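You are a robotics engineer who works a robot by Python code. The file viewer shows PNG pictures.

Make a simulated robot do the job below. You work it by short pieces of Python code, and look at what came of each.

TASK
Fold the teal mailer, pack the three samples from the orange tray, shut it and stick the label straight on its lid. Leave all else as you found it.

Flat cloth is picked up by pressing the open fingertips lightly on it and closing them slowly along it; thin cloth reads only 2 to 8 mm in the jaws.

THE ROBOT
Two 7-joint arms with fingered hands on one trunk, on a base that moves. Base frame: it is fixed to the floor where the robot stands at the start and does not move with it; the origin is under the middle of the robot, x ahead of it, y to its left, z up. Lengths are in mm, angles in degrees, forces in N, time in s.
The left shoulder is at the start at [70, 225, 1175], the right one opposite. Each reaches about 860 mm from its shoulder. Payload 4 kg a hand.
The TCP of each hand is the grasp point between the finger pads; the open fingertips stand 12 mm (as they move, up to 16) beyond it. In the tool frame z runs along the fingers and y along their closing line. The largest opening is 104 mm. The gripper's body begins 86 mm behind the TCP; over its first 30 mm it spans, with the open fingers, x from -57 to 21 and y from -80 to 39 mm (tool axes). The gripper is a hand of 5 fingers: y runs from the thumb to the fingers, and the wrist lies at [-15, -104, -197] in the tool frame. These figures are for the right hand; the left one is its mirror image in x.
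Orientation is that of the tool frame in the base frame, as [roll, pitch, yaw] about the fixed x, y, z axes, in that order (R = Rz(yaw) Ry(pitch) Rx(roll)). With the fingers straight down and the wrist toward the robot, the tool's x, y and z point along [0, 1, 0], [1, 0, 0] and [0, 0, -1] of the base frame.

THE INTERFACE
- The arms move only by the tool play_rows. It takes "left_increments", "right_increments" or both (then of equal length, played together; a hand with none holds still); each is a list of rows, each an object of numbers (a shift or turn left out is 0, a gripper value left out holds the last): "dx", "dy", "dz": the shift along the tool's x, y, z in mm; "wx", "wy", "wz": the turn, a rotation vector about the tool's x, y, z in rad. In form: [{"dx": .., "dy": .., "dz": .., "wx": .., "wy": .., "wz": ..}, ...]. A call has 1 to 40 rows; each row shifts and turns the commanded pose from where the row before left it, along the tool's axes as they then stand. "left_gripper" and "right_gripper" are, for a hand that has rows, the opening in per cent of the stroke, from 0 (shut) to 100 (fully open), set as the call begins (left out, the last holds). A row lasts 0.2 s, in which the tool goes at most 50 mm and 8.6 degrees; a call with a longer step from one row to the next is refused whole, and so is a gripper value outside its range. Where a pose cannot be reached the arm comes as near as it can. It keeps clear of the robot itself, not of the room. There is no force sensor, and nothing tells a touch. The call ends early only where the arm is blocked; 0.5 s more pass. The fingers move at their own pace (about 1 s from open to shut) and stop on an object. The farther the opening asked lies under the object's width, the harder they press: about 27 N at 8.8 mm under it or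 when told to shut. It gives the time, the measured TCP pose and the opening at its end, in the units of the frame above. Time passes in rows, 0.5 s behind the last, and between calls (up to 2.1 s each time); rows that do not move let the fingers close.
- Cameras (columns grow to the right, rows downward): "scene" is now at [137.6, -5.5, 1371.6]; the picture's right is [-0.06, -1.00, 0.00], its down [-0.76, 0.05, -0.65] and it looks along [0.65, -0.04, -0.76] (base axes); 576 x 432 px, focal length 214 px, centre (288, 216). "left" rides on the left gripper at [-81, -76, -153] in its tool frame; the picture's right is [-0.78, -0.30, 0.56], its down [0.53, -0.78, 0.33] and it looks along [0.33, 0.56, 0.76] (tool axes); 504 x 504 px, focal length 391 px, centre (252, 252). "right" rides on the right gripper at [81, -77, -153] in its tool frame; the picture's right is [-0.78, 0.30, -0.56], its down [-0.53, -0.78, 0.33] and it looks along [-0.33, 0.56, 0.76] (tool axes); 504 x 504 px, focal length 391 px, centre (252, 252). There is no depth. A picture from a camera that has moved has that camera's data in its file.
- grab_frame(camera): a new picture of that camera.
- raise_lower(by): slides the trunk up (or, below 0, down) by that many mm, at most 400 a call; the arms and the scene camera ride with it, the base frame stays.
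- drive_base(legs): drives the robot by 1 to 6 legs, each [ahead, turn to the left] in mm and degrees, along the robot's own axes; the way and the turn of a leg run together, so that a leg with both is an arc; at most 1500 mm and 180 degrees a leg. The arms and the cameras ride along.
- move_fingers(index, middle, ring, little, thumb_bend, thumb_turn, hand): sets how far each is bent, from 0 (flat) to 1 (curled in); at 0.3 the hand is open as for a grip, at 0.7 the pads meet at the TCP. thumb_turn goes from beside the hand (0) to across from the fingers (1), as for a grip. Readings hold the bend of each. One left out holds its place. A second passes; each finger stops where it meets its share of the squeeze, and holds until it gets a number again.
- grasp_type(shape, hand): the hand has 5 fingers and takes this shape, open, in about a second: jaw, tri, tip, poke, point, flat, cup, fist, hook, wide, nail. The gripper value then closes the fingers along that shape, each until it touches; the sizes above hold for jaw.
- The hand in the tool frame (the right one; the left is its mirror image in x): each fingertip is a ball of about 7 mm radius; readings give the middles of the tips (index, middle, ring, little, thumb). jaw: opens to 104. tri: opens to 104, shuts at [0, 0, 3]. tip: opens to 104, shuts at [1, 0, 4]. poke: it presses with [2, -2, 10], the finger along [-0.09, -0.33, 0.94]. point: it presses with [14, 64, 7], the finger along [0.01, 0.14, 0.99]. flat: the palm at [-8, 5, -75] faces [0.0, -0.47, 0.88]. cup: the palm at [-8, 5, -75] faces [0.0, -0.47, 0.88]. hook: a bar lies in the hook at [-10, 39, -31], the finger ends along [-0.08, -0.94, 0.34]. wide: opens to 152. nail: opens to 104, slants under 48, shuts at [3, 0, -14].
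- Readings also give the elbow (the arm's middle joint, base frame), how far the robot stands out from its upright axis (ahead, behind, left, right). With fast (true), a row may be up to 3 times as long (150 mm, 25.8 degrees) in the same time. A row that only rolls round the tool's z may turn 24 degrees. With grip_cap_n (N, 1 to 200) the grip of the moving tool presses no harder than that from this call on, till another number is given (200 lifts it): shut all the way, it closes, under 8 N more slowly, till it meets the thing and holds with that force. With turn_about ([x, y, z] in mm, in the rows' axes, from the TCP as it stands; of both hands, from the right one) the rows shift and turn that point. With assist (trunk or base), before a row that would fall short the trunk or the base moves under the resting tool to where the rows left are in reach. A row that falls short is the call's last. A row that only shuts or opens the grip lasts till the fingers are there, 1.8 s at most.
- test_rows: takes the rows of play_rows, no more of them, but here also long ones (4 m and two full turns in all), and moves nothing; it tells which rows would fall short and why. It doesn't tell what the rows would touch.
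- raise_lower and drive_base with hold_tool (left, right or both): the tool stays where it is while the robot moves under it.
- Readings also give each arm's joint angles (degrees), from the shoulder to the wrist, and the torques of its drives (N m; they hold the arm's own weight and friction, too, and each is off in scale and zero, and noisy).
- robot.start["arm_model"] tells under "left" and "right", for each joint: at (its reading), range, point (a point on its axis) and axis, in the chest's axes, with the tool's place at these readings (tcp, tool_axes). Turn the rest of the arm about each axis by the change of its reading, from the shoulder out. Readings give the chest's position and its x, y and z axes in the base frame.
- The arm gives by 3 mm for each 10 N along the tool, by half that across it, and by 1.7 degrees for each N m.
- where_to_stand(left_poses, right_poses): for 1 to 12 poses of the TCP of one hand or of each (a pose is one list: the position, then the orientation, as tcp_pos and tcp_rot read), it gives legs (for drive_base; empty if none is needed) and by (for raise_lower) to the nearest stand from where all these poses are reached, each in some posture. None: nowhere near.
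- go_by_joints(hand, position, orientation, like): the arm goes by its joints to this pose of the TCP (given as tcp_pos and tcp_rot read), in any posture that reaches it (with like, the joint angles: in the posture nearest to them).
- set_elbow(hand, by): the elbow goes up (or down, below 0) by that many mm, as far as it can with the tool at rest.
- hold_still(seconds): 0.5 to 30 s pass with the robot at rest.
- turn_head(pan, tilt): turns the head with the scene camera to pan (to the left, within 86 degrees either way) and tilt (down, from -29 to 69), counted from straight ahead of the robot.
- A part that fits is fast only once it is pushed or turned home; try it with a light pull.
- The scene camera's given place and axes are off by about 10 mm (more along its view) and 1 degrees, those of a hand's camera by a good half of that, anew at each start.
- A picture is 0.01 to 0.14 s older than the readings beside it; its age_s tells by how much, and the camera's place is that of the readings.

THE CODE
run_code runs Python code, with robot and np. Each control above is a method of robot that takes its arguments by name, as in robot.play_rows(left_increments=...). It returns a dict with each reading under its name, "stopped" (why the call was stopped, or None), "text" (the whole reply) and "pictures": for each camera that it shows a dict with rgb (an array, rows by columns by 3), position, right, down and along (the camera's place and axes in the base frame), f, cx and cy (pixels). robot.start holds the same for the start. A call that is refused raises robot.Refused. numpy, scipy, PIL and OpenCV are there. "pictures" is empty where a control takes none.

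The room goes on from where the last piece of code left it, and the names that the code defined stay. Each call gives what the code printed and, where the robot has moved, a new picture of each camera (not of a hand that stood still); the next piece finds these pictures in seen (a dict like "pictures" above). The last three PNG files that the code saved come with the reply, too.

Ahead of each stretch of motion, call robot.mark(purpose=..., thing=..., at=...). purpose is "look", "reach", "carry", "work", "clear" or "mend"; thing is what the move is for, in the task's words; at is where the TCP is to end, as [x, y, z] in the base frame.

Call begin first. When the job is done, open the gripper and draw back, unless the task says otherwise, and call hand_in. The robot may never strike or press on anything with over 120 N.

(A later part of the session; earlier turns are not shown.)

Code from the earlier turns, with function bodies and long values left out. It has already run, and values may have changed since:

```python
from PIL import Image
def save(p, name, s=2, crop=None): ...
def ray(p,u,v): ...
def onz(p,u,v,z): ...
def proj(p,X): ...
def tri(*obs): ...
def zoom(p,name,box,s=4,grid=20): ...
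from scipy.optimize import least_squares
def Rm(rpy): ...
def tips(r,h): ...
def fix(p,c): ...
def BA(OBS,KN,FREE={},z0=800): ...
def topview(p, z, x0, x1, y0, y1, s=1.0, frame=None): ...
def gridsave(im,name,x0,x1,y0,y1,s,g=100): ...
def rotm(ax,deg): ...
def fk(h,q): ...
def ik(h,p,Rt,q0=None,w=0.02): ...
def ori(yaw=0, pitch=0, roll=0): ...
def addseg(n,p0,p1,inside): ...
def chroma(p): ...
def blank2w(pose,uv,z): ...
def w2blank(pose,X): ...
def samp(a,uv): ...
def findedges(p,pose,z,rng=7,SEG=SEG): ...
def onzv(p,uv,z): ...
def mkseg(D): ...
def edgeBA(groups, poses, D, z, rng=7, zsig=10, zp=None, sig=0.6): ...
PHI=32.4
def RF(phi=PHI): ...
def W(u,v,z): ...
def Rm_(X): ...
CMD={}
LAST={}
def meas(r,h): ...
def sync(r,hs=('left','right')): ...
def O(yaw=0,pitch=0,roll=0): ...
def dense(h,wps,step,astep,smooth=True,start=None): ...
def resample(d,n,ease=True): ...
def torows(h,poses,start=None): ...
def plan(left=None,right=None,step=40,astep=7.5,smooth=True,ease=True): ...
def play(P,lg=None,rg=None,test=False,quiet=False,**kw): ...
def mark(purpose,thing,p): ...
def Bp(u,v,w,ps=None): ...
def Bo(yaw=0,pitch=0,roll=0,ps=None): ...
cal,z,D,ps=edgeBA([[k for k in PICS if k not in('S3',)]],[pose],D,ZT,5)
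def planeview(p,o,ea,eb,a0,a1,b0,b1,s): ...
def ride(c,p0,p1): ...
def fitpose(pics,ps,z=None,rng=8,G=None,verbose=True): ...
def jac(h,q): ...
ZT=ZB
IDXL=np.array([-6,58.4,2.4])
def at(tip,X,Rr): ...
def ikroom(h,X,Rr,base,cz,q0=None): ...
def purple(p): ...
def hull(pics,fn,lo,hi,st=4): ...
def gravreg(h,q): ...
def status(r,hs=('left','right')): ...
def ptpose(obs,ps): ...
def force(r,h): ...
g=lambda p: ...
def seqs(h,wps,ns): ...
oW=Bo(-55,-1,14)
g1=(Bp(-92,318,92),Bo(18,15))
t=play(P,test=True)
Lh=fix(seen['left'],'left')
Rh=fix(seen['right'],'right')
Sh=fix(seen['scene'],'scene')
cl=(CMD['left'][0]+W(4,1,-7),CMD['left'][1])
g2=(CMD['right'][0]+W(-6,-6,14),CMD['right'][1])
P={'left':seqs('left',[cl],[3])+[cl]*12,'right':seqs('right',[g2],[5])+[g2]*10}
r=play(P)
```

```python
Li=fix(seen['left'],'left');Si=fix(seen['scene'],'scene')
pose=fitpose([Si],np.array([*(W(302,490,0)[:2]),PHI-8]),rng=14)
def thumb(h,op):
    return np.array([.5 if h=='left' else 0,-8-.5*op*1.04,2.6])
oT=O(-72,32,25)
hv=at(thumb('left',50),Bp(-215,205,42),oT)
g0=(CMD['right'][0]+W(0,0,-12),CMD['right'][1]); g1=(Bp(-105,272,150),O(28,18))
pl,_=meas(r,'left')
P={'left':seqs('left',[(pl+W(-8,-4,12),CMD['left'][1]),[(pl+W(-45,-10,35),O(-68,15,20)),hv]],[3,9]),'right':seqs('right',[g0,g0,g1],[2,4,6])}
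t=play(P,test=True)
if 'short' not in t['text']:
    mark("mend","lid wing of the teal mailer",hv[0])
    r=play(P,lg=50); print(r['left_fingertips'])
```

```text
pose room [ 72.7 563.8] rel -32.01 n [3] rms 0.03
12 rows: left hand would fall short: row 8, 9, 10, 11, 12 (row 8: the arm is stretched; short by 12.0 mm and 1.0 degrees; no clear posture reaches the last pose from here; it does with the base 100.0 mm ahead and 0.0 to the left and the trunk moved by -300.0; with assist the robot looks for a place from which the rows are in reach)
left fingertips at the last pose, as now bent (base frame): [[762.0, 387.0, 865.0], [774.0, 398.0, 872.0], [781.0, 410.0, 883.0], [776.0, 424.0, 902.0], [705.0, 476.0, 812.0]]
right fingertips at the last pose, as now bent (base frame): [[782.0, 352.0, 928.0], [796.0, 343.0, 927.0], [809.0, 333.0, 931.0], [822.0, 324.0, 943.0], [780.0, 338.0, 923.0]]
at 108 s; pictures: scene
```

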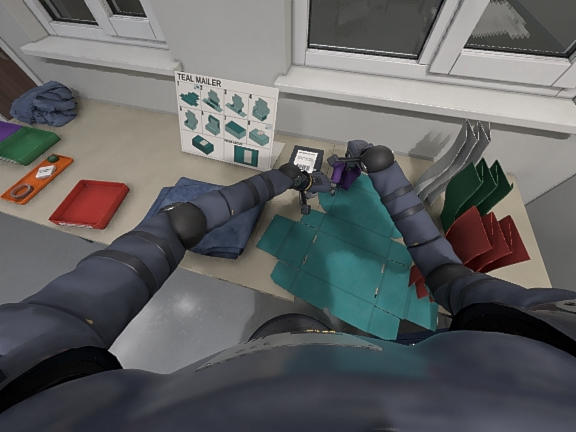

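```python
def findedges(p,pose,z,rng=7,SEG=SEG):
    a=np.asarray(p['rgb']).astype(np.float32); ch=a[...,1]-a[...,0]; nc=ch/(a[...,1]+a[...,0]+10); out=[]
    for n,(p0,p1,ins) in SEG.items():
        N=max(3,int(np.linalg.norm(p1-p0)/6))
        for t in np.linspace(0,1,N):
            c=p0+(p1-p0)*t; X=blank2w(pose,[c,c+ins,c+(p1-p0)/np.linalg.norm(p1-p0)],z)
            if ((X-p['position'])@p['along']).min()<50: continue
            uv=proj(p,X); tg=uv[2]-uv[0]; nn=np.array([-tg[1],tg[0]]);nn/=np.linalg.norm(nn)
            if nn@(uv[1]-uv[0])<0: nn=-nn
            m=max(3.5,rng*abs(nn@(uv[1]-uv[0]))); ts=np.arange(-m,m+.01,.25); q=uv[0]+ts[:,None]*nn
            v=samp(ch,q)
            if np.isnan(v).any(): continue
            w=samp(nc,q); col=np.array([samp(a[...,k],q[:3]).mean() for k in range(3)])
            hi=v[-3:].mean();lo=v[:3].mean()
            if w[-3:].mean()<.17 or w[:3].mean()>.05 or w[:3].mean()<-.1 or col[0]<45 or col[0]-col[2]<-3: continue
            k=np.where((v[:-1]<(hi+lo)/2)&(v[1:]>=(hi+lo)/2))[0]
            if len(k)!=1: continue
            k=k[0]; tt=ts[k]+.25*((hi+lo)/2-v[k])/(v[k+1]-v[k]); out.append((n,uv[0]+tt*nn))
    return out
def fitpose(pics,ps,z=None,rng=8,G=None):
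    z=z or ZT; G=G or mkseg(D); ps=np.array(ps,float); p00=ps.copy()
    for rg in (rng,rng,max(4,rng/2),3):
        E=[(p,findedges(p,ps,z,rg,G)) for p in pics]; E=[e for e in E if e[1]]
        def res(x):
            o=[(x-p00)/[40,40,10]]
            for p,e in E:
                ns=[k[0] for k in e];uv=np.array([k[1] for k in e])
                a=proj(p,blank2w(x,np.array([G[n][0] for n in ns]),z));c=proj(p,blank2w(x,np.array([G[n][1] for n in ns]),z))
                t=c-a;t/=np.linalg.norm(t,axis=1)[:,None];o.append(t[:,0]*(uv-a)[:,1]-t[:,1]*(uv-a)[:,0])
            return np.concatenate(o)
        s=least_squares(res,ps,loss='soft_l1',f_scale=.5);ps=s.x
    n=[len(e[1]) for e in E]
    print('pose room',Rm_([ps[0],ps[1],0])[:2].round(1),'rel',round(ps[2]-PHI,2),'n',n,'rms',np.sqrt((s.fun**2).mean()).round(2))
    assert sum(n)>=15,'few edges'
    return ps
def rp(u,v,a): return np.array([*(W(u,v,0)[:2]),PHI+a])
b=(-50,650,280,960)
gridsave(topview(Si,ZT,*b,1.2,RF()),'a.png',*b,1.2,50)
pose=fitpose([Si],rp(302,490,-8),rng=14)
```

```text
pose room [290.9 479.5] rel -10.2 n [70] rms 0.19
at 108 s; pictures: a.png
```

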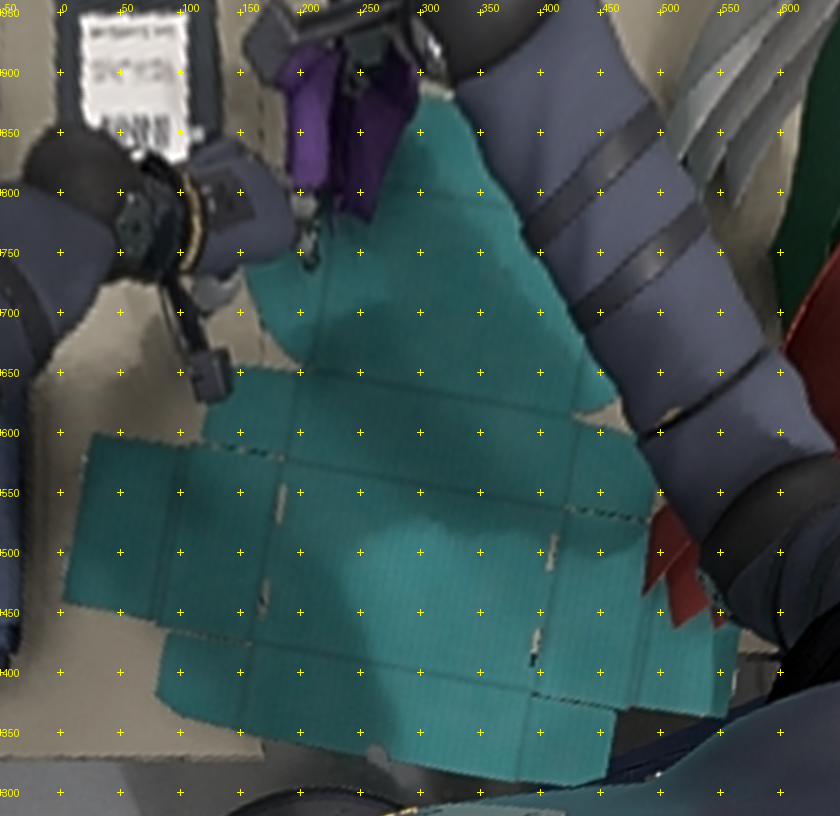

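```python
oT=O(-68,30,28)
hv=at(thumb('left',50),Bp(-203,190,42),oT)
g0=(CMD['right'][0]+W(0,0,-12),CMD['right'][1]); g1=(Bp(-112,255,152),O(28,18))
P={'left':seqs('left',[(pl+W(-8,-6,12),CMD['left'][1]),[(pl+W(-40,-20,35),O(-66,12,20)),hv]],[3,9]),'right':seqs('right',[g0,g0,g1],[2,4,6])}
t=play(P,test=True)
if 'short' not in t['text']:
    mark("mend","lid wing of the teal mailer",hv[0])
    r=play(P,lg=50); print(r['left_fingertips'])
```

```text
12 rows: every row is in reach
left fingertips at the last pose, as now bent (base frame): [[710.0, 203.0, 861.0], [720.0, 213.0, 869.0], [726.0, 225.0, 880.0], [720.0, 237.0, 900.0], [645.0, 289.0, 812.0]]
right fingertips at the last pose, as now bent (base frame): [[750.0, 216.0, 930.0], [765.0, 206.0, 930.0], [777.0, 197.0, 933.0], [791.0, 187.0, 945.0], [748.0, 202.0, 926.0]]
t 111.1 stopped None chest z 1262.6
  left room [153.7 702.5 839.5] err [-0.7 -1.7 -0.3] aerr [ 0.1 -0.   0.2] F [ 0.3 -0.2  0.1] open 50.7 elbow [ -89.  300. 1028.] q [43, 4, -59, 53, 110, -37, -112]
  right room [227.  748.6 931.9] err [ 1.1 -1.7 -1.1] aerr [-0.2 -0.3  0.2] F [-0.6  0.8 -0.8] open 0.0 elbow [523. 410. 988.] q [17, 29, -18, 107, 16, -60, 21]
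[[-5.9, 32.6, 4.0], [10.7, 33.5, 4.5], [27.1, 33.2, -0.5], [42.3, 36.3, -11.6], [0.3, -34.1, 2.7]]
at 111 s; pictures: scene, right, left
```

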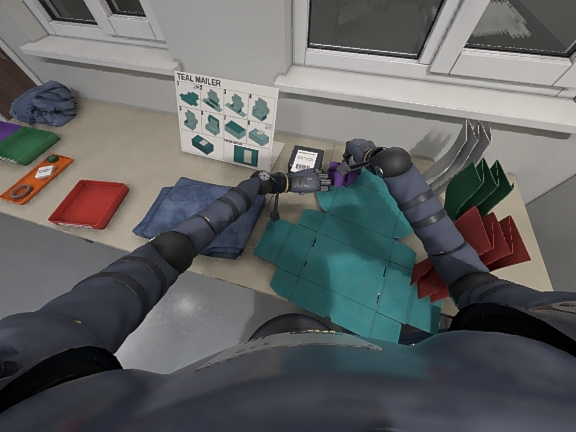

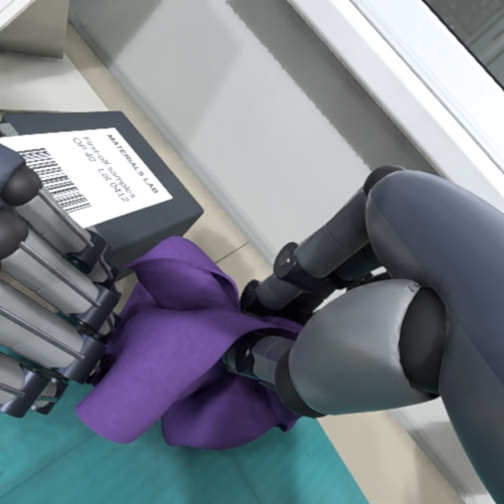

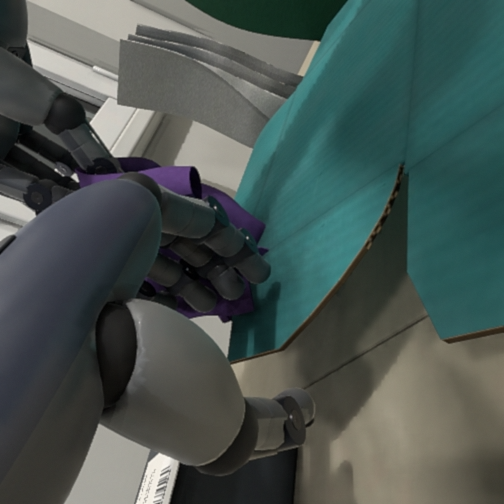

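```python
from PIL import ImageDraw
A0,B0=121.,77.
# panels: name:(parent, hinge point (u,v), axis (fold up = positive), outline in flat coords)
PAN={'base':(None,None,None,[(-A0,-B0),(A0,-B0),(A0,B0),(-A0,B0)]),
 'front':('base',(0,-B0),(-1,0),[(-117.5,-B0),(117.5,-B0),(117.5,-153),(-117.5,-153)]),
 'back':('base',(0,B0),(1,0),[(-117.5,B0),(117.5,B0),(117.5,156),(-117.5,156)]),
 'lid':('back',(0,156),(1,0),[(-110.5,156),(110.5,156),(110.5,308),(-110.5,308)]),
 'tuck':('lid',(0,308),(1,0),[(-106,308),(106,308),(103,368),(92,380),(-92,380),(-103,368)])}
for s_,n in ((-1,'L'),(1,'R')):
    PAN['eF'+n]=('front',(s_*117.5,0),(0,-s_),[(s_*117.5,-80),(s_*186,-80),(s_*190,-84),(s_*190,-135),(s_*165,-148),(s_*117.5,-151.5)])
    PAN['eB'+n]=('back',(s_*117.5,0),(0,-s_),[(s_*117.5,80),(s_*186,80),(s_*190,84),(s_*190,135),(s_*165,149),(s_*117.5,152)])
    PAN['o'+n]=('base',(s_*A0,0),(0,-s_),[(s_*A0,-77),(s_*199,-77),(s_*199,77),(s_*A0,77)])
    PAN['t'+n]=('o'+n,(s_*199,0),(0,-s_),[(s_*199,-73.7),(s_*206,-73.5),(s_*206,73.5),(s_*199,73.7)])
    PAN['i'+n]=('t'+n,(s_*206,0),(0,-s_),[(s_*206,-73.5),(s_*280,-70.6),(s_*280,70.6),(s_*206,73.5)])
    PAN['w'+n]=('lid',(s_*110.5,0),(0,-s_),[(s_*110.5,157),(s_*135,166),(s_*160,191),(s_*177,225),(s_*177,275),(s_*110.5,297)])
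def frames(st_):
    R0=rotm([0,0,1],PHI+st_['a']-90)@rotm([1,0,0],st_.get('pit',0))@rotm([0,1,0],st_.get('rol',0))
    F={'base':(R0,W(st_['u'],st_['v'],ZT+st_.get('z',0)))}
    for n,(par,hp,ax,_) in PAN.items():
        if par is None: continue
        Rp,tp=F[par];Ri=rotm([*ax,0],st_.get(n,0));h=np.array([*hp,0.])
        F[n]=(Rp@Ri,Rp@(h-Ri@h)+tp)
    return F
def pt(st_,n,u,v,w=0,F=None):
    Rr,t=(F or frames(st_))[n]; return Rr@np.array([u,v,w],float)+t
def overlay(p,st_,name,s=2,box=None,gam=1,pans=None):
    H,Wd=p['rgb'].shape[:2]; box=box or (0,0,Wd,H)
    im=Image.fromarray(np.clip((p['rgb']/255.)**gam*255,0,255).astype(np.uint8)).crop(box); im=im.resize((int(im.width*s),int(im.height*s)),Image.BICUBIC); d=ImageDraw.Draw(im);F=frames(st_)
    for n in pans or PAN:
        o=PAN[n][3]; X=np.array([pt(st_,n,*q,F=F) for q in o+o[:1]])
        for a,b in zip(X[:-1],X[1:]):
            Y=a+(b-a)*np.linspace(0,1,12)[:,None]; ok=(Y-p['position'])@p['along']>20
            uv=(proj(p,Y[ok])-box[:2])*s
            for q in uv:
                if abs(q).max()<5000: d.ellipse([q[0]-1.2,q[1]-1.2,q[0]+1.2,q[1]+1.2],fill=(255,255,0))
    gs=20 if s<6 else 10
    for u in range((box[0]//gs+1)*gs,box[2],gs): x=(u-box[0])*s; d.line([(x,0),(x,6)],fill=(255,80,80)); d.text((x+2,6),str(u),fill=(255,80,80))
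    for v in range((box[1]//gs+1)*gs,box[3],gs): y=(v-box[1])*s; d.line([(0,y),(6,y)],fill=(255,80,80)); d.text((8,y-5),str(v),fill=(255,80,80))
    if name: im.save(name)
    return im
def fitst(st_,free,obs,prior=60):
    x0=np.array([st_.get(k,0.) for k in free],float)
    def res(x):
        s=dict(st_);s.update(zip(free,x));F=frames(s)
        return np.concatenate([(proj(p,pt(s,*q,F=F))-uv) for p,q,uv in obs]+[(x-x0)/prior])
    so=least_squares(res,x0,loss='soft_l1');s=dict(st_);s.update({k:round(float(v),1) for k,v in zip(free,so.x)})
    print({k:s[k] for k in free},'res',so.fun[:2*len(obs)].round(1)); return s
Lj=fix(seen['left'],'left');Sj=fix(seen['scene'],'scene');Rj=fix(seen['right'],'right')
ST=dict(u=291,v=470,a=-10,back=5,pit=3,z=5)
ST=fitst(ST,['u','v','a','z','pit','rol','back','lid'],[(Lj,('wL',-177,225),(281,349)),(Lj,('wL',-177,275),(229,360)),(Lj,('wL',-110.5,157),(402,163)),(Lj,('eBL',-165,149),(445,340)),(Lj,('eBL',-117.5,152),(407,175)),
  (Sj,('base',-115.3,40),(315,241)),(Sj,('base',115.3,-40),(379,298)),(Sj,('iL',-280,70.6),(273,221)),(Sj,('iL',-280,-70.6),(255,251))])
overlay(Lj,ST,'a.png',2,gam=.7);overlay(Sj,ST,'b.png',4.5,(230,130,470,350))
```

```text
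{'u': 274.1, 'v': 456.5, 'a': -15.6, 'z': 26.9, 'pit': 0.2, 'rol': -14.2, 'back': 33.5, 'lid': -16.5} res [  4.6   7.   -0.9   0.1  -0.7  -0.1  -1.  -34.   10.    0.2  -3.2   1.7
  -6.2   0.1   4.8  -0.6   0.5  -0.8]
at 111 s; pictures: a.png, b.png
```

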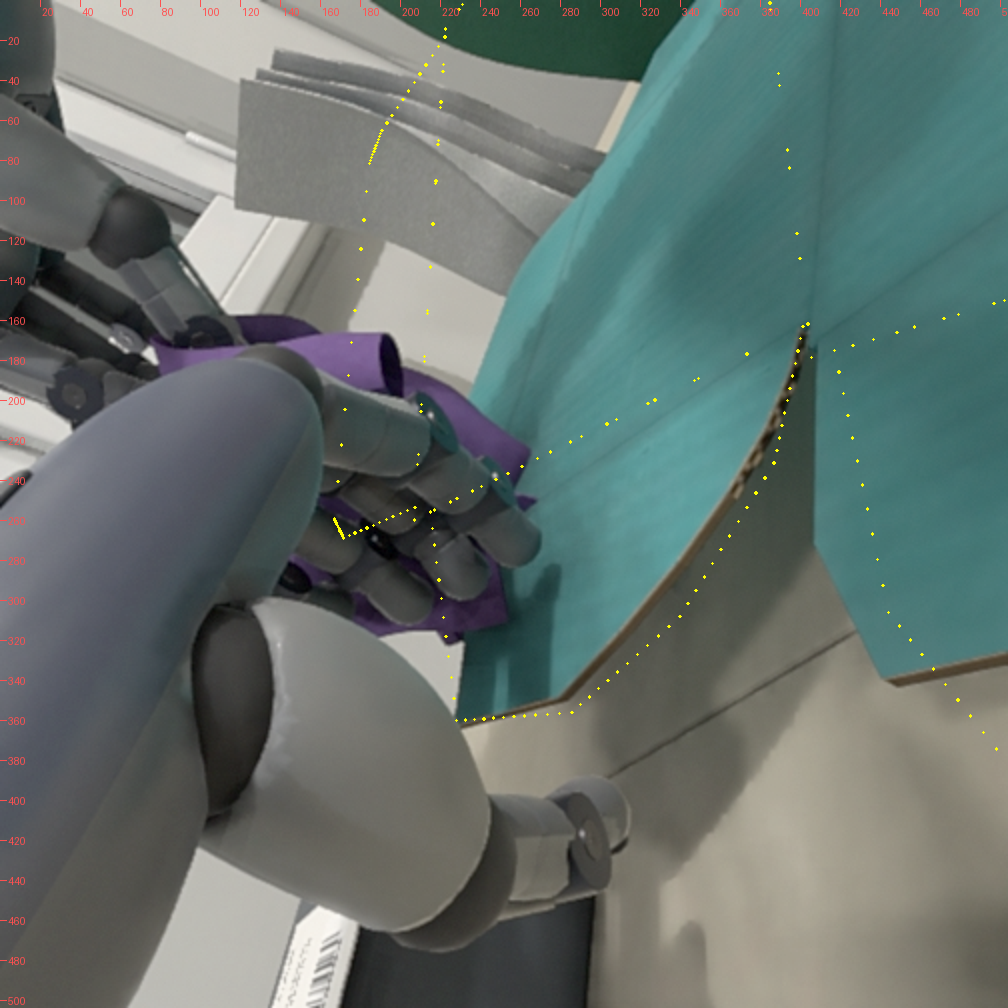

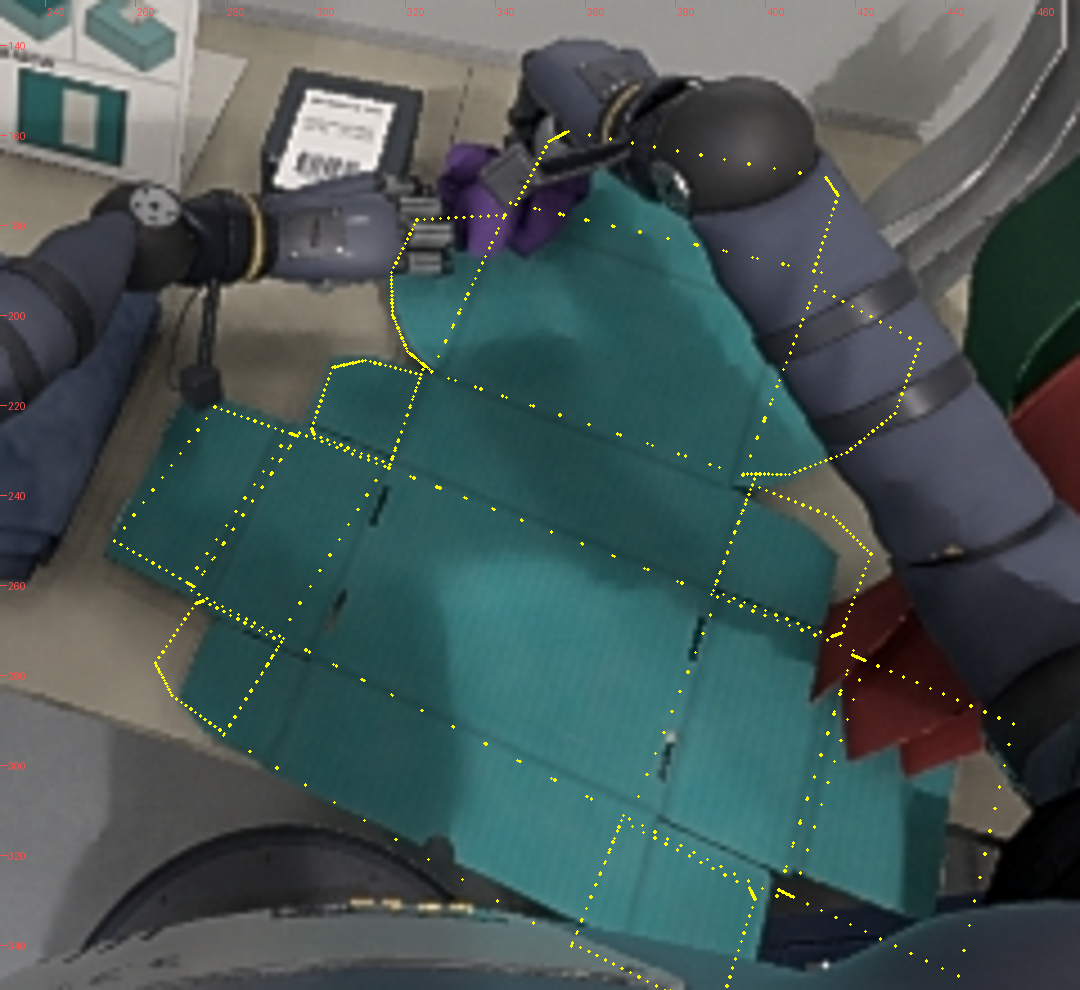

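```python
ST=dict(u=291,v=470,a=-10,back=5,pit=3,z=5)
ST=fitst(ST,['u','v','a','z','pit','rol','back','lid'],[(Lj,('wL',-177,225),(280,349)),(Lj,('wL',-177,275),(229,360)),(Lj,('wL',-110.5,157),(403,166)),(Lj,('eBL',-190,135),(441,339)),(Lj,('eBL',-165,149),(407,272)),
  (Sj,('base',-115.3,40),(314,242.4)),(Sj,('base',-115.3,-40),(304.7,265.6)),(Sj,('base',115.3,40),(384.9,271.8)),(Sj,('base',115.3,-40),(378.2,298.2)),(Sj,('iL',-280,-70.6),(253.3,253.1)),(Sj,('back',110.5,156),(395.6,238.9)),(Sj,('back',-110.5,156),(324.4,212.7)),(Sj,('iR',280,-70.6),(437.8,334))],prior=20)
for q in (('wL',-177,225),('wL',-177,275),('wL',-110.5,263),('wL',-110.5,157),('eBL',-190,135),('iL',-280,70),('iL',-280,-70)): print(q,Rm_(pt(ST,*q)).round())
print(Rm_(tips(r,'left')).round())
overlay(Lj,ST,'a.png',2,(180,100,504,460),gam=.7)
```

```text
{'u': 294.8, 'v': 463.2, 'a': -8.5, 'z': 13.8, 'pit': 8.2, 'rol': 3.6, 'back': -4.5, 'lid': 5.0} res [-4.5 -1.1  0.6  1.7 -0.5 -0.5  0.2 -0.4  0.7  1.5  0.8 -0.7  0.5 -1.
  0.9  0.3  0.5 -0.3  0.2 -1.3 -2.7 -0.5  4.2  0.1 -2.5  1.8]
('wL', -177, 225) [153. 709. 832.]
('wL', -177, 275) [160. 757. 840.]
('wL', -110.5, 263) [224. 737. 834.]
('wL', -110.5, 157) [208. 633. 818.]
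('eBL', -190, 135) [127. 622. 821.]
('iL', -280, 70) [ 28. 571. 822.]
('iL', -280, -70) [  8. 434. 802.]
[[186. 703. 848.]
 [181. 717. 856.]
 [174. 728. 867.]
 [168. 734. 884.]
 [124. 701. 822.]]
at 111 s; pictures: a.png
```

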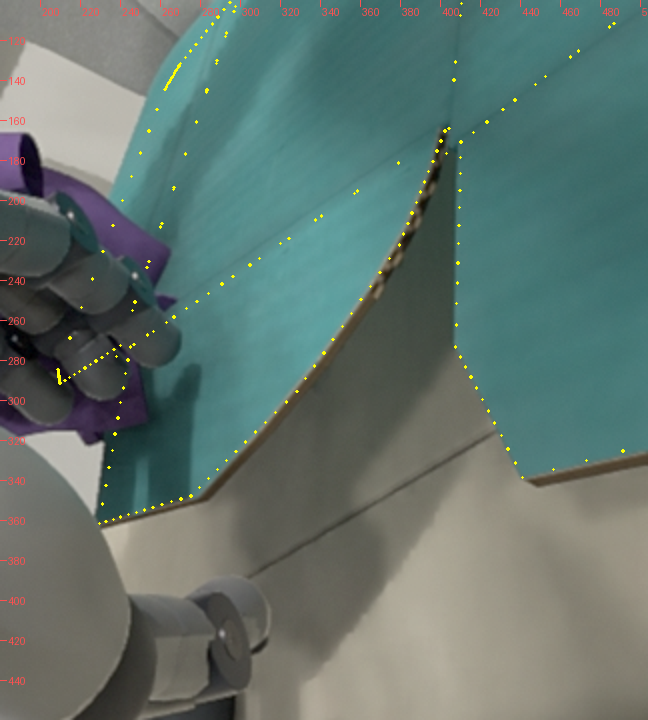

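```python
TH=np.array([.3,-34.1,2.7]);IX=np.array([-5.9,32.6,4.0])
pose=rp(295,465,-8.5)
K1=at(TH,pt(ST,'wL',-152,205,-15),O(-76,28,28))
K3=at(IX,Bp(-77,200,8.3-5),O(-97,-16,24))
th3=K3[0]+K3[1]@TH
K2=at(TH,(K1[0]+K1[1]@TH+th3)/2+[0,0,1],O(-88,6,27))
g1=(Bp(-62,322,58),O(40,15))
print(Rm_(K1[0]+K1[1]@TH).round(),Rm_(th3).round(),w2blank(pose,th3).round())
P={'left':seqs('left',[K1,[K2,K3]],[4,10]),'right':seqs('right',[CMD['right'],g1],[4,9])+[g1]}
t=play(P,test=True)
rb=lambda r:(*Rm_([*r['robot x, y, heading'][:2],0])[:2],r['robot x, y, heading'][2])
ikroom('right',*g1,rb(r),r['chest position'][2]);ikroom('left',*K3,rb(r),r['chest position'][2])
```

```text
[174. 688. 813.] [185. 680. 805.] [[-141.  196.]]
14 rows: every row is in reach
left fingertips at the last pose, as now bent (base frame): [[703.0, 151.0, 784.0], [717.0, 158.0, 791.0], [730.0, 163.0, 801.0], [741.0, 161.0, 817.0], [674.0, 208.0, 805.0]]
right fingertips at the last pose, as now bent (base frame): [[814.0, 190.0, 836.0], [831.0, 185.0, 836.0], [845.0, 177.0, 839.0], [860.0, 171.0, 851.0], [815.0, 176.0, 832.0]]
right [ 19.  36. -21.  84.  46. -39.  -8.] 0.0 elbow [ 558.  425. 1012.] wrist [ 390.  686. 1002.]
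left [ 56. -12. -85.  47.  65. -46. -66.] 0.0 elbow [ -14.  368. 1087.] wrist [ 163.  609. 1004.]
at 111 s; pictures: scene
```

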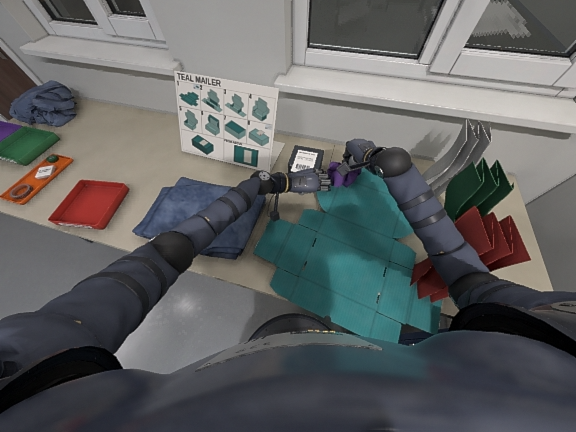

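```python
mark("mend","lid wing of the teal mailer",K3[0])
r=robot.set_elbow(hand='right',by=-30); LAST['r']=r; status(r,['right']); print(r['text'][:200] if r['stopped'] else '')
g1=(Bp(-58,320,62),O(30,15))
P={'left':seqs('left',[K1,[K2,K3]],[4,10]),'right':seqs('right',[CMD['right'],g1],[4,9])+[g1]}
t=play(P,test=True)
if 'short' not in t['text']: r=play(P); print(r['left_fingertips'])
```

```text
t 111.9 stopped None chest z 1262.4
  right room [226.4 749.7 931.3] err [ 0.6 -0.6 -1.7] aerr [-0.4 -0.2  0.2] F [-1.1  0.9 -1.3] open 0.0 elbow [476. 383. 961.] q [14, 18, -8, 107, 14, -63, 8]

14 rows: every row is in reach
left fingertips at the last pose, as now bent (base frame): [[703.0, 151.0, 784.0], [717.0, 158.0, 791.0], [730.0, 163.0, 801.0], [741.0, 161.0, 817.0], [674.0, 208.0, 805.0]]
right fingertips at the last pose, as now bent (base frame): [[815.0, 186.0, 840.0], [830.0, 178.0, 840.0], [843.0, 168.0, 843.0], [857.0, 160.0, 856.0], [813.0, 172.0, 836.0]]
t 116.1 stopped None chest z 1263.1
  left room [222.  680.1 805.7] err [3.6 2.1 7.3] aerr [ 0.6 -0.6  0.2] F [ 0.4  0.6 11.9] open 51.4 elbow [ -21.  383. 1108.] q [61, -12, -94, 48, 73, -41, -62]
  right room [285.2 787.  842.5] err [ 0.3 -3.1 -0.5] aerr [ 0.1 -0.2  0.1] F [ 0.1 -0.3  0.2] open 0.0 elbow [513. 389. 975.] q [13, 25, -7, 90, 28, -47, -2]
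[[-5.9, 31.2, 4.2], [10.7, 33.5, 4.5], [27.1, 33.2, -0.5], [42.3, 36.3, -11.6], [0.3, -34.1, 2.7]]
at 116 s; pictures: scene, right, left
```

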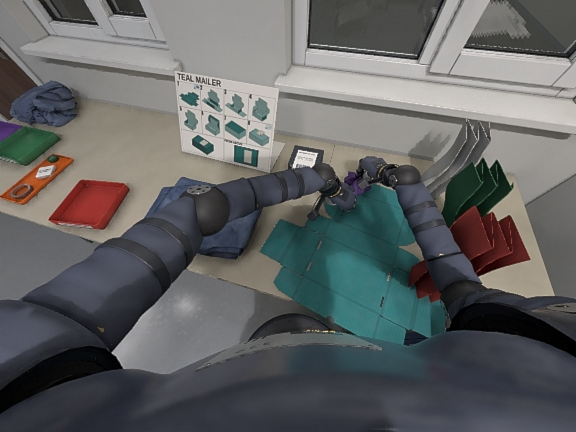

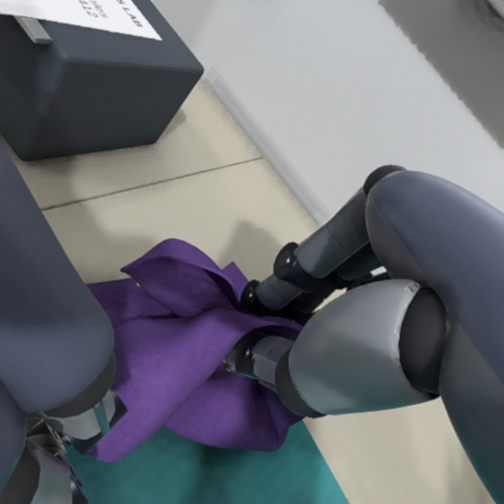

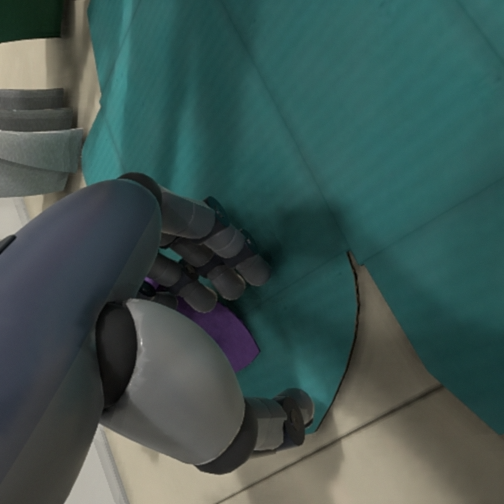

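```python
Lk=fix(seen['left'],'left');Sk=fix(seen['scene'],'scene');Rk=fix(seen['right'],'right')
pose=fitpose([Sk,Lk],rp(297,470,-12),rng=14)
ST=dict(u=Rm_([*pose[:2],0])[0],v=Rm_([*pose[:2],0])[1],a=pose[2]-PHI)
print(w2blank(pose,tips(r,'left')).round(),tips(r,'left')[:,2].round(1))
overlay(Lk,ST,'a.png',3.5,(130,190,420,480),gam=.6);overlay(Sk,ST,'b.png',4,(230,130,470,350))
```

```text
pose room [309.4 460.6] rel -11.41 n [67, 4] rms 0.34
[[-100.  200.]
 [ -99.  216.]
 [ -99.  229.]
 [ -94.  239.]
 [-162.  193.]] [792.  798.1 809.5 824.8 811.7]
at 116 s; pictures: a.png, b.png
```

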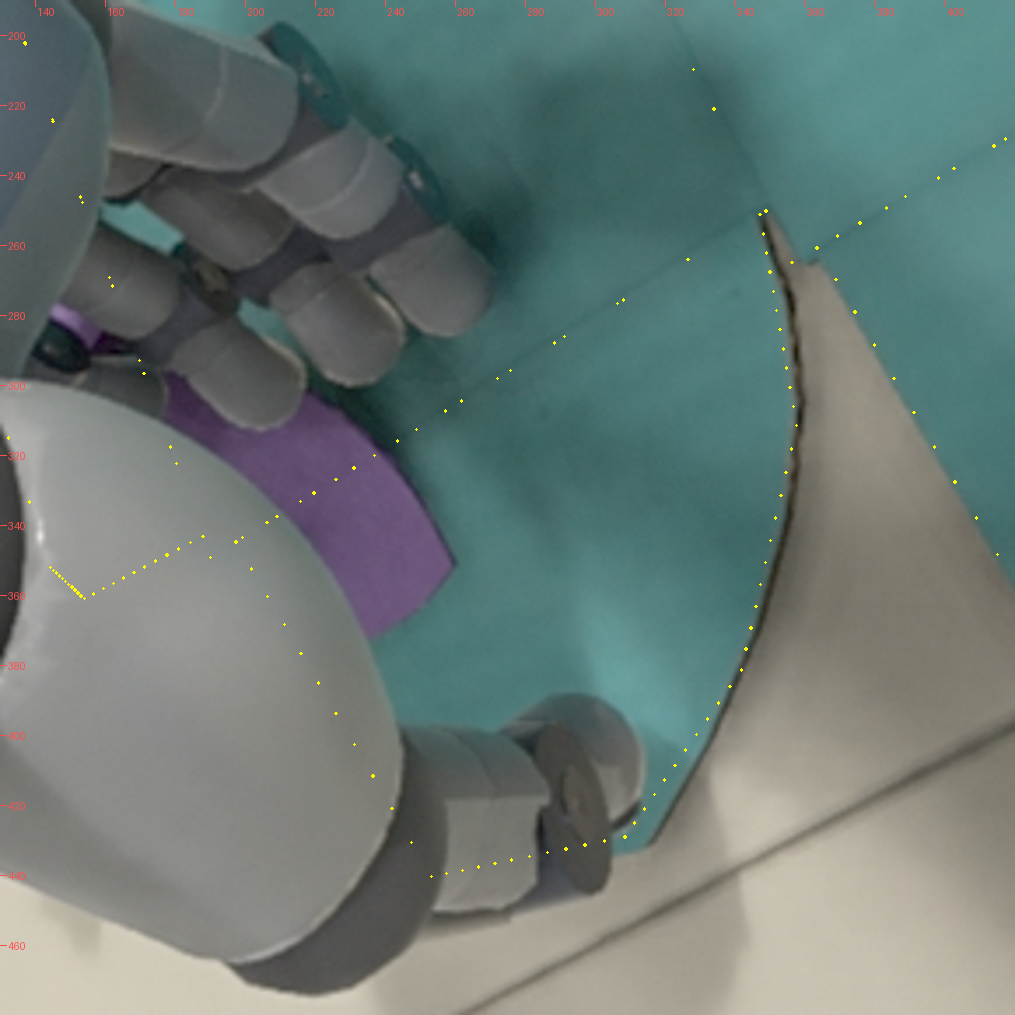

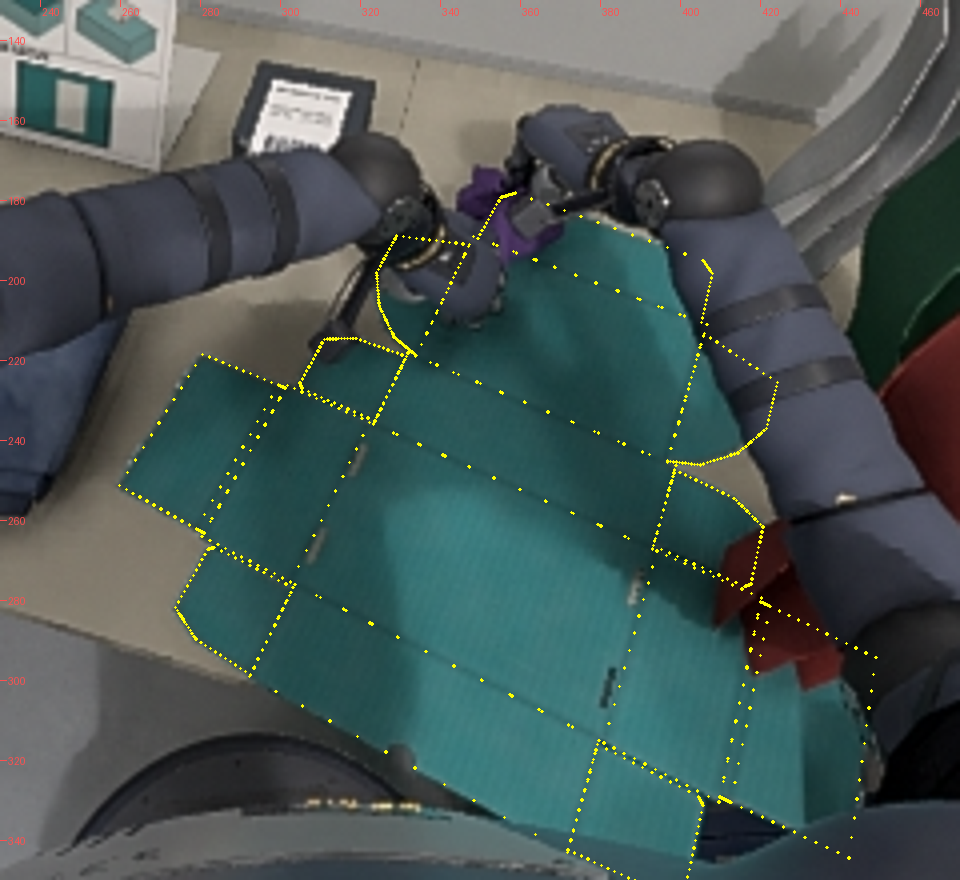

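```python
oT=O(-58,35,18)
TH=np.array([.3,-34.1,2.7])
hv=at(TH,Bp(-215,165,30),oT)
pl,Rl=meas(r,'left')
g1=(Bp(-130,262,137),O(24,18))
P={'left':seqs('left',[(pl+W(-6,-8,22),Rl),[(pl+W(-45,-30,38),O(-80,8,22)),hv]],[2,10]),'right':seqs('right',[CMD['right'],g1],[5,7])}
t=play(P,test=True)
if 'short' not in t['text']:
    mark("mend","lid wing of the teal mailer",hv[0])
    r=play(P)
    r=robot.move_fingers(hand='left',index=.95,middle=.95,ring=.95,little=.95); LAST['r']=r; print(r['left_bend'],r['left_fingertips'])
```

```text
12 rows: every row is in reach
left fingertips at the last pose, as now bent (base frame): [[674.0, 206.0, 844.0], [682.0, 220.0, 850.0], [686.0, 234.0, 858.0], [687.0, 245.0, 874.0], [633.0, 245.0, 811.0]]
right fingertips at the last pose, as now bent (base frame): [[749.0, 205.0, 915.0], [763.0, 196.0, 915.0], [775.0, 184.0, 918.0], [787.0, 174.0, 930.0], [746.0, 191.0, 911.0]]
t 119.0 stopped None chest z 1263.9
  left room [158.6 671.9 832.5] err [ 1.2 -1.   0.9] aerr [ 0.2 -0.2  0.2] F [-1.1 -1.5  1.3] open 52.3 elbow [-100.  268. 1003.] q [37, 8, -59, 63, 110, -30, -100]
  right room [235.9 743.2 917.9] err [ 2.1 -0.  -0.1] aerr [ 0.  -0.1 -0.1] F [ 0.3 -0.6 -0.1] open 0.0 elbow [477. 367. 954.] q [11, 16, -8, 108, 9, -62, 12]
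[0.79, 0.81, 0.8, 0.79, 0.58, 1.0] [[-3.7, -13.3, -12.1], [11.4, -10.9, -20.7], [25.0, -12.2, -20.1], [35.9, -8.9, -24.2], [0.6, -34.8, 3.4]]
at 120 s; pictures: scene, right, left
```

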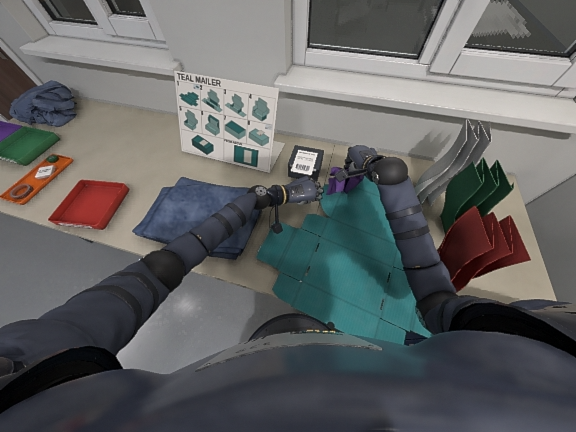

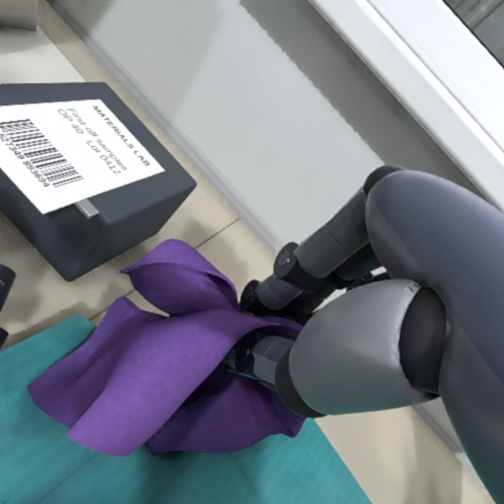

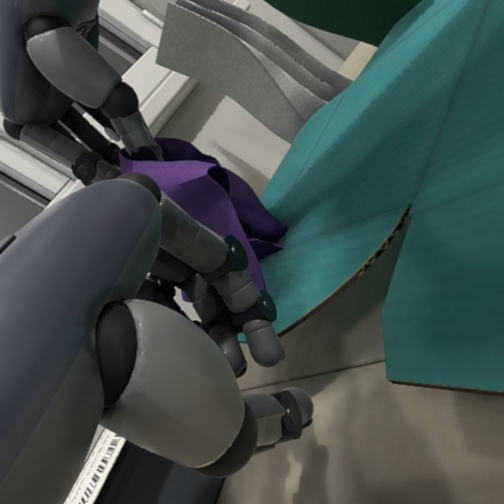

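```python
r=robot.hold_still(seconds=0.5); LAST['r']=r; print(r['left_bend'],r['left_fingertips'])
Lj=fix(robot.grab_frame(camera='left')['pictures']['left'],'left');Sj=fix(robot.grab_frame(camera='scene')['pictures']['scene'],'scene');Rj=fix(robot.grab_frame(camera='right')['pictures']['right'],'right')
ST=dict(u=302,v=455,a=-9,pit=5,z=5,rol=1)
overlay(Sj,ST,'b.png',4.5,(230,130,470,350)); overlay(Lj,ST,'a.png',2.5,(150,150,504,480),gam=.7)
```

```text
[0.82, 0.88, 0.87, 0.84, 0.46, 1.0] [[-4.3, -16.3, -19.5], [10.8, -18.1, -33.8], [22.8, -20.7, -35.0], [34.1, -18.1, -34.7], [-0.2, -33.8, 3.1]]
at 121 s; pictures: scene, b.png, a.png
```

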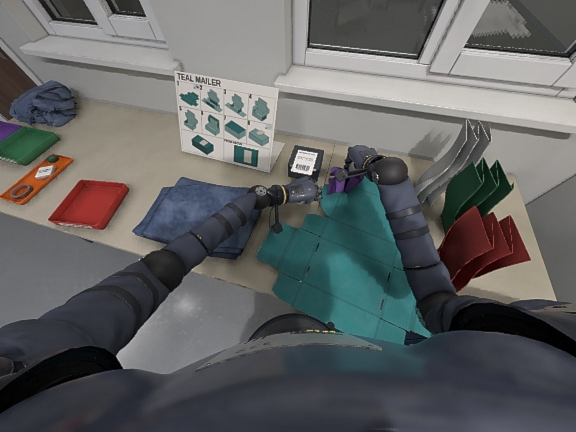

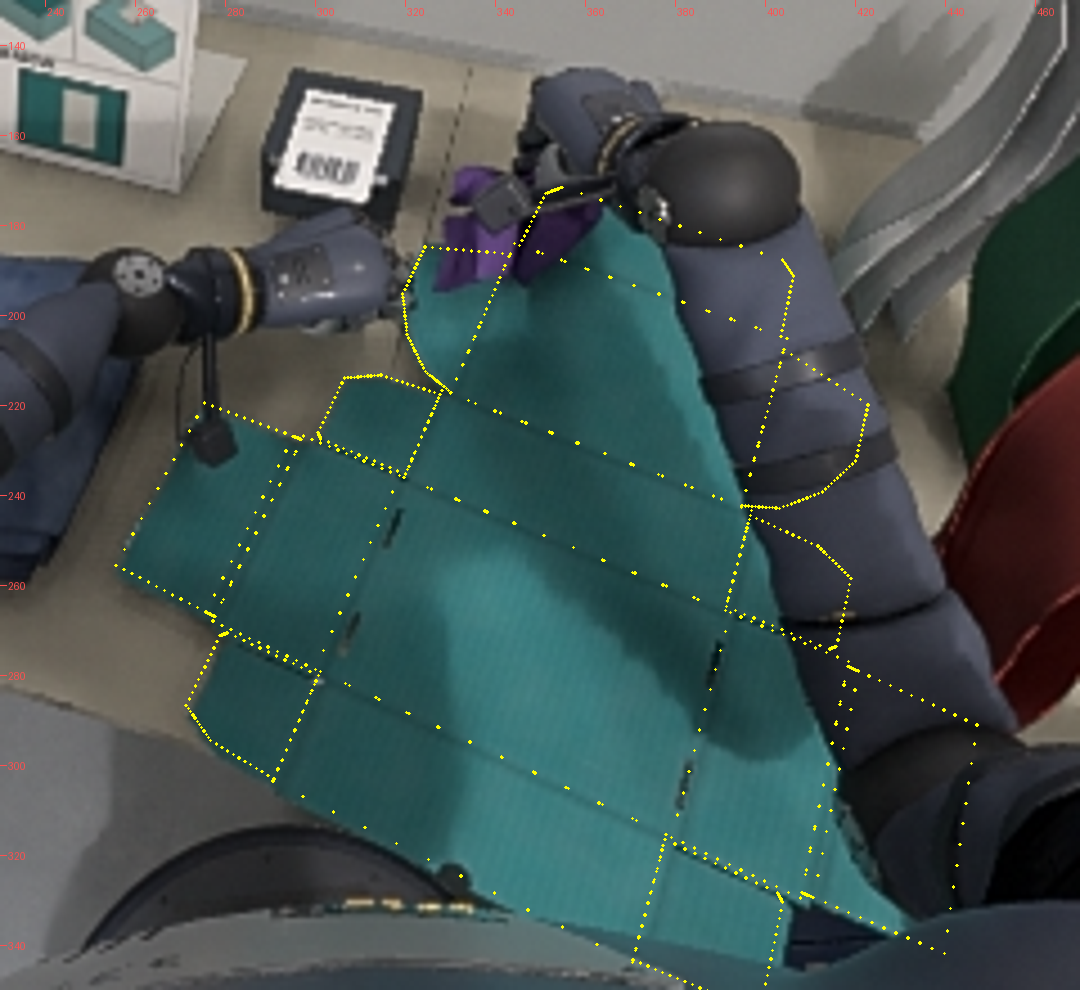

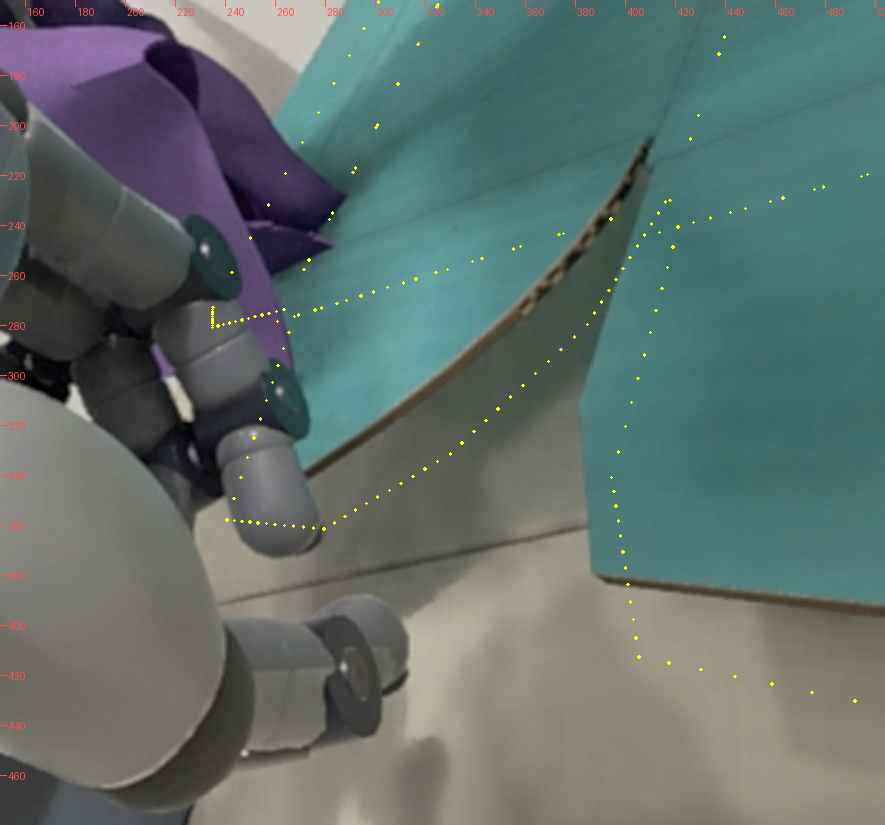

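```python
r=robot.move_fingers(hand='left',index=1,middle=1,ring=1,little=1,thumb_bend=.3); print(r['left_bend'],r['left_fingertips'])
r=robot.move_fingers(hand='left',thumb_bend=.52); LAST['r']=r; print(r['left_bend'],r['left_fingertips'])
Lj=fix(robot.grab_frame(camera='left')['pictures']['left'],'left');Rj=fix(robot.grab_frame(camera='right')['pictures']['right'],'right')
ST=fitst(ST,['u','v','a','z','pit','rol'],[(Lj,('wL',-110.5,157),(409.5,206)),(Lj,('eBL',-190,135),(387,379.5)),(Lj,('eBL',-165,149),(382,312)),(Rj,('wL',-177,275),(80,315)),
  (Sj,('base',-115.3,40),(317.2,247.3)),(Sj,('base',-115.3,-40),(307.6,270.7)),(Sj,('base',115.3,40),(388.7,277.3)),(Sj,('base',115.3,-40),(381.8,304)),(Sj,('iL',-280,-70.6),(256,256.4)),(Sj,('base',0,-148),(330.5,324.5))],prior=20)
for q in (('wL',-177,225),('wL',-177,275),('wL',-110.5,263),('wL',-110.5,157),('eBL',-190,135),('iL',-280,70),('iR',280,-70)): print(q,Rm_(pt(ST,*q)).round())
print(Rm_(tips(r,'left')).round())
overlay(Lj,ST,'a.png',2.5,(150,150,504,480),gam=.7)
```

```text
[0.9, 0.98, 0.96, 0.93, 0.33, 1.0] [[-4.2, -16.5, -38.9], [9.8, -11.4, -53.5], [24.7, -16.3, -56.6], [34.3, -18.1, -53.9], [4.1, -58.7, 1.7]]
[0.98, 1.0, 1.0, 1.0, 0.44, 1.0] [[-4.5, -8.6, -54.8], [9.8, -7.2, -58.4], [24.6, -10.1, -62.2], [36.6, -10.2, -66.5], [-0.7, -30.3, 3.0]]
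{'u': 305.9, 'v': 449.1, 'a': -8.2, 'z': 11.7, 'pit': 4.4, 'rol': 4.3} res [ 0.5  0.   0.4  0.3 -0.9 -0.4  0.2 -0.1 -0.1 -0.4  0.  -0.7 -0.2  0.7
  0.4  0.1 -1.1  0.1  1.1 -0.6]
('wL', -177, 225) [163. 695. 823.]
('wL', -177, 275) [170. 745. 827.]
('wL', -110.5, 263) [234. 724. 821.]
('wL', -110.5, 157) [219. 619. 813.]
('eBL', -190, 135) [137. 608. 817.]
('iL', -280, 70) [ 39. 556. 819.]
('iR', 280, -70) [573. 342. 766.]
[[135. 637. 868.]
 [127. 647. 876.]
 [116. 656. 882.]
 [108. 664. 889.]
 [136. 664. 813.]]
at 124 s; pictures: scene, left, a.png
```

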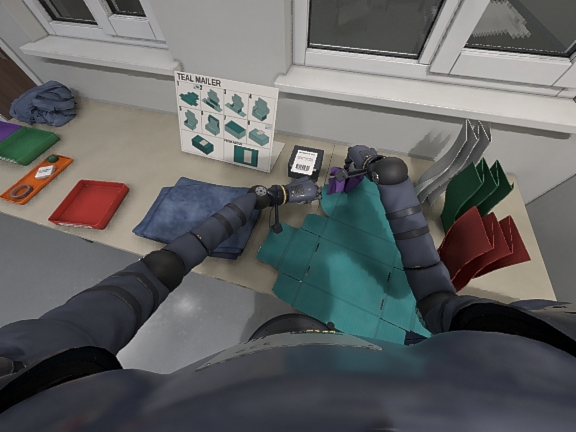

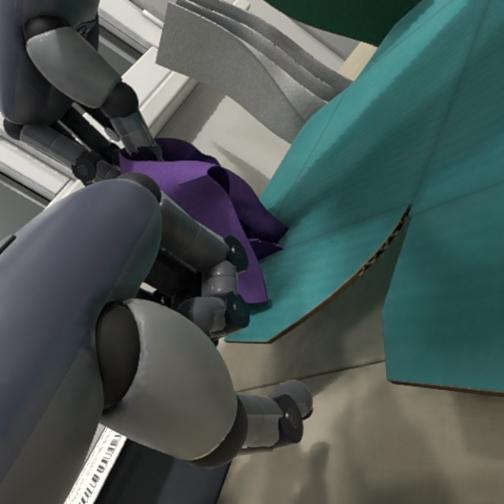

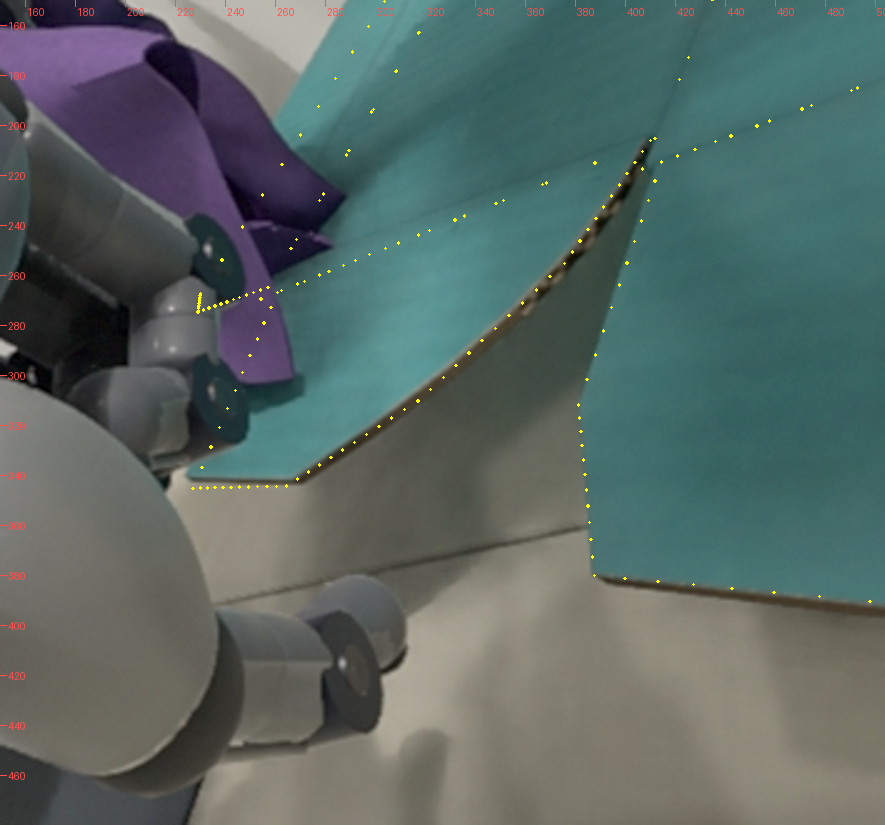

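```python
TH=np.array(r['left_fingertips'][4])
pose=rp(306,449,-8.2)
oT=O(-62,38,16)
a1=at(TH,W(152,672,793),oT); a2=at(TH,Bp(-152,222,11),oT)
oP=O(20,8)
g1=(Bp(-105,265,100),O(22,14)); g2=(Bp(-36,272,45),oP); g3=(Bp(-32,272,10),oP)
P={'left':seqs('left',[a1,a2],[2,4])+[a2]*10,'right':seqs('right',[CMD['right'],[g1,g2],g3],[6,6,4])}
t=play(P,test=True)
if 'short' not in t['text']:
    mark("mend","lid wing of the teal mailer",a2[0])
    r=play(P)
```

```text
16 rows: every row is in reach
left fingertips at the last pose, as now bent (base frame): [[658.0, 202.0, 848.0], [664.0, 215.0, 855.0], [666.0, 230.0, 861.0], [669.0, 239.0, 867.0], [684.0, 212.0, 792.0]]
right fingertips at the last pose, as now bent (base frame): [[774.0, 127.0, 788.0], [788.0, 116.0, 788.0], [799.0, 105.0, 792.0], [812.0, 95.0, 804.0], [770.0, 113.0, 786.0]]
t 127.3 stopped None chest z 1263.6
  left room [206.5 698.6 809.7] err [-2.6  2.4 -2.7] aerr [ 0.  -0.4  0.3] F [ 0.4  1.2 -2.4] open 47.8 elbow [ -37.  315. 1025.] q [41, -5, -59, 38, 126, -38, -121]
  right room [307.5 729.6 803.3] err [-5.6  6.8 12.3] aerr [ 1.1 -0.3 -0.1] F [-2.4  1.1 20.6] open 0.0 elbow [510. 334. 955.] q [2, 20, -4, 98, 13, -53, 10]
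at 127 s; pictures: scene, right, left
```

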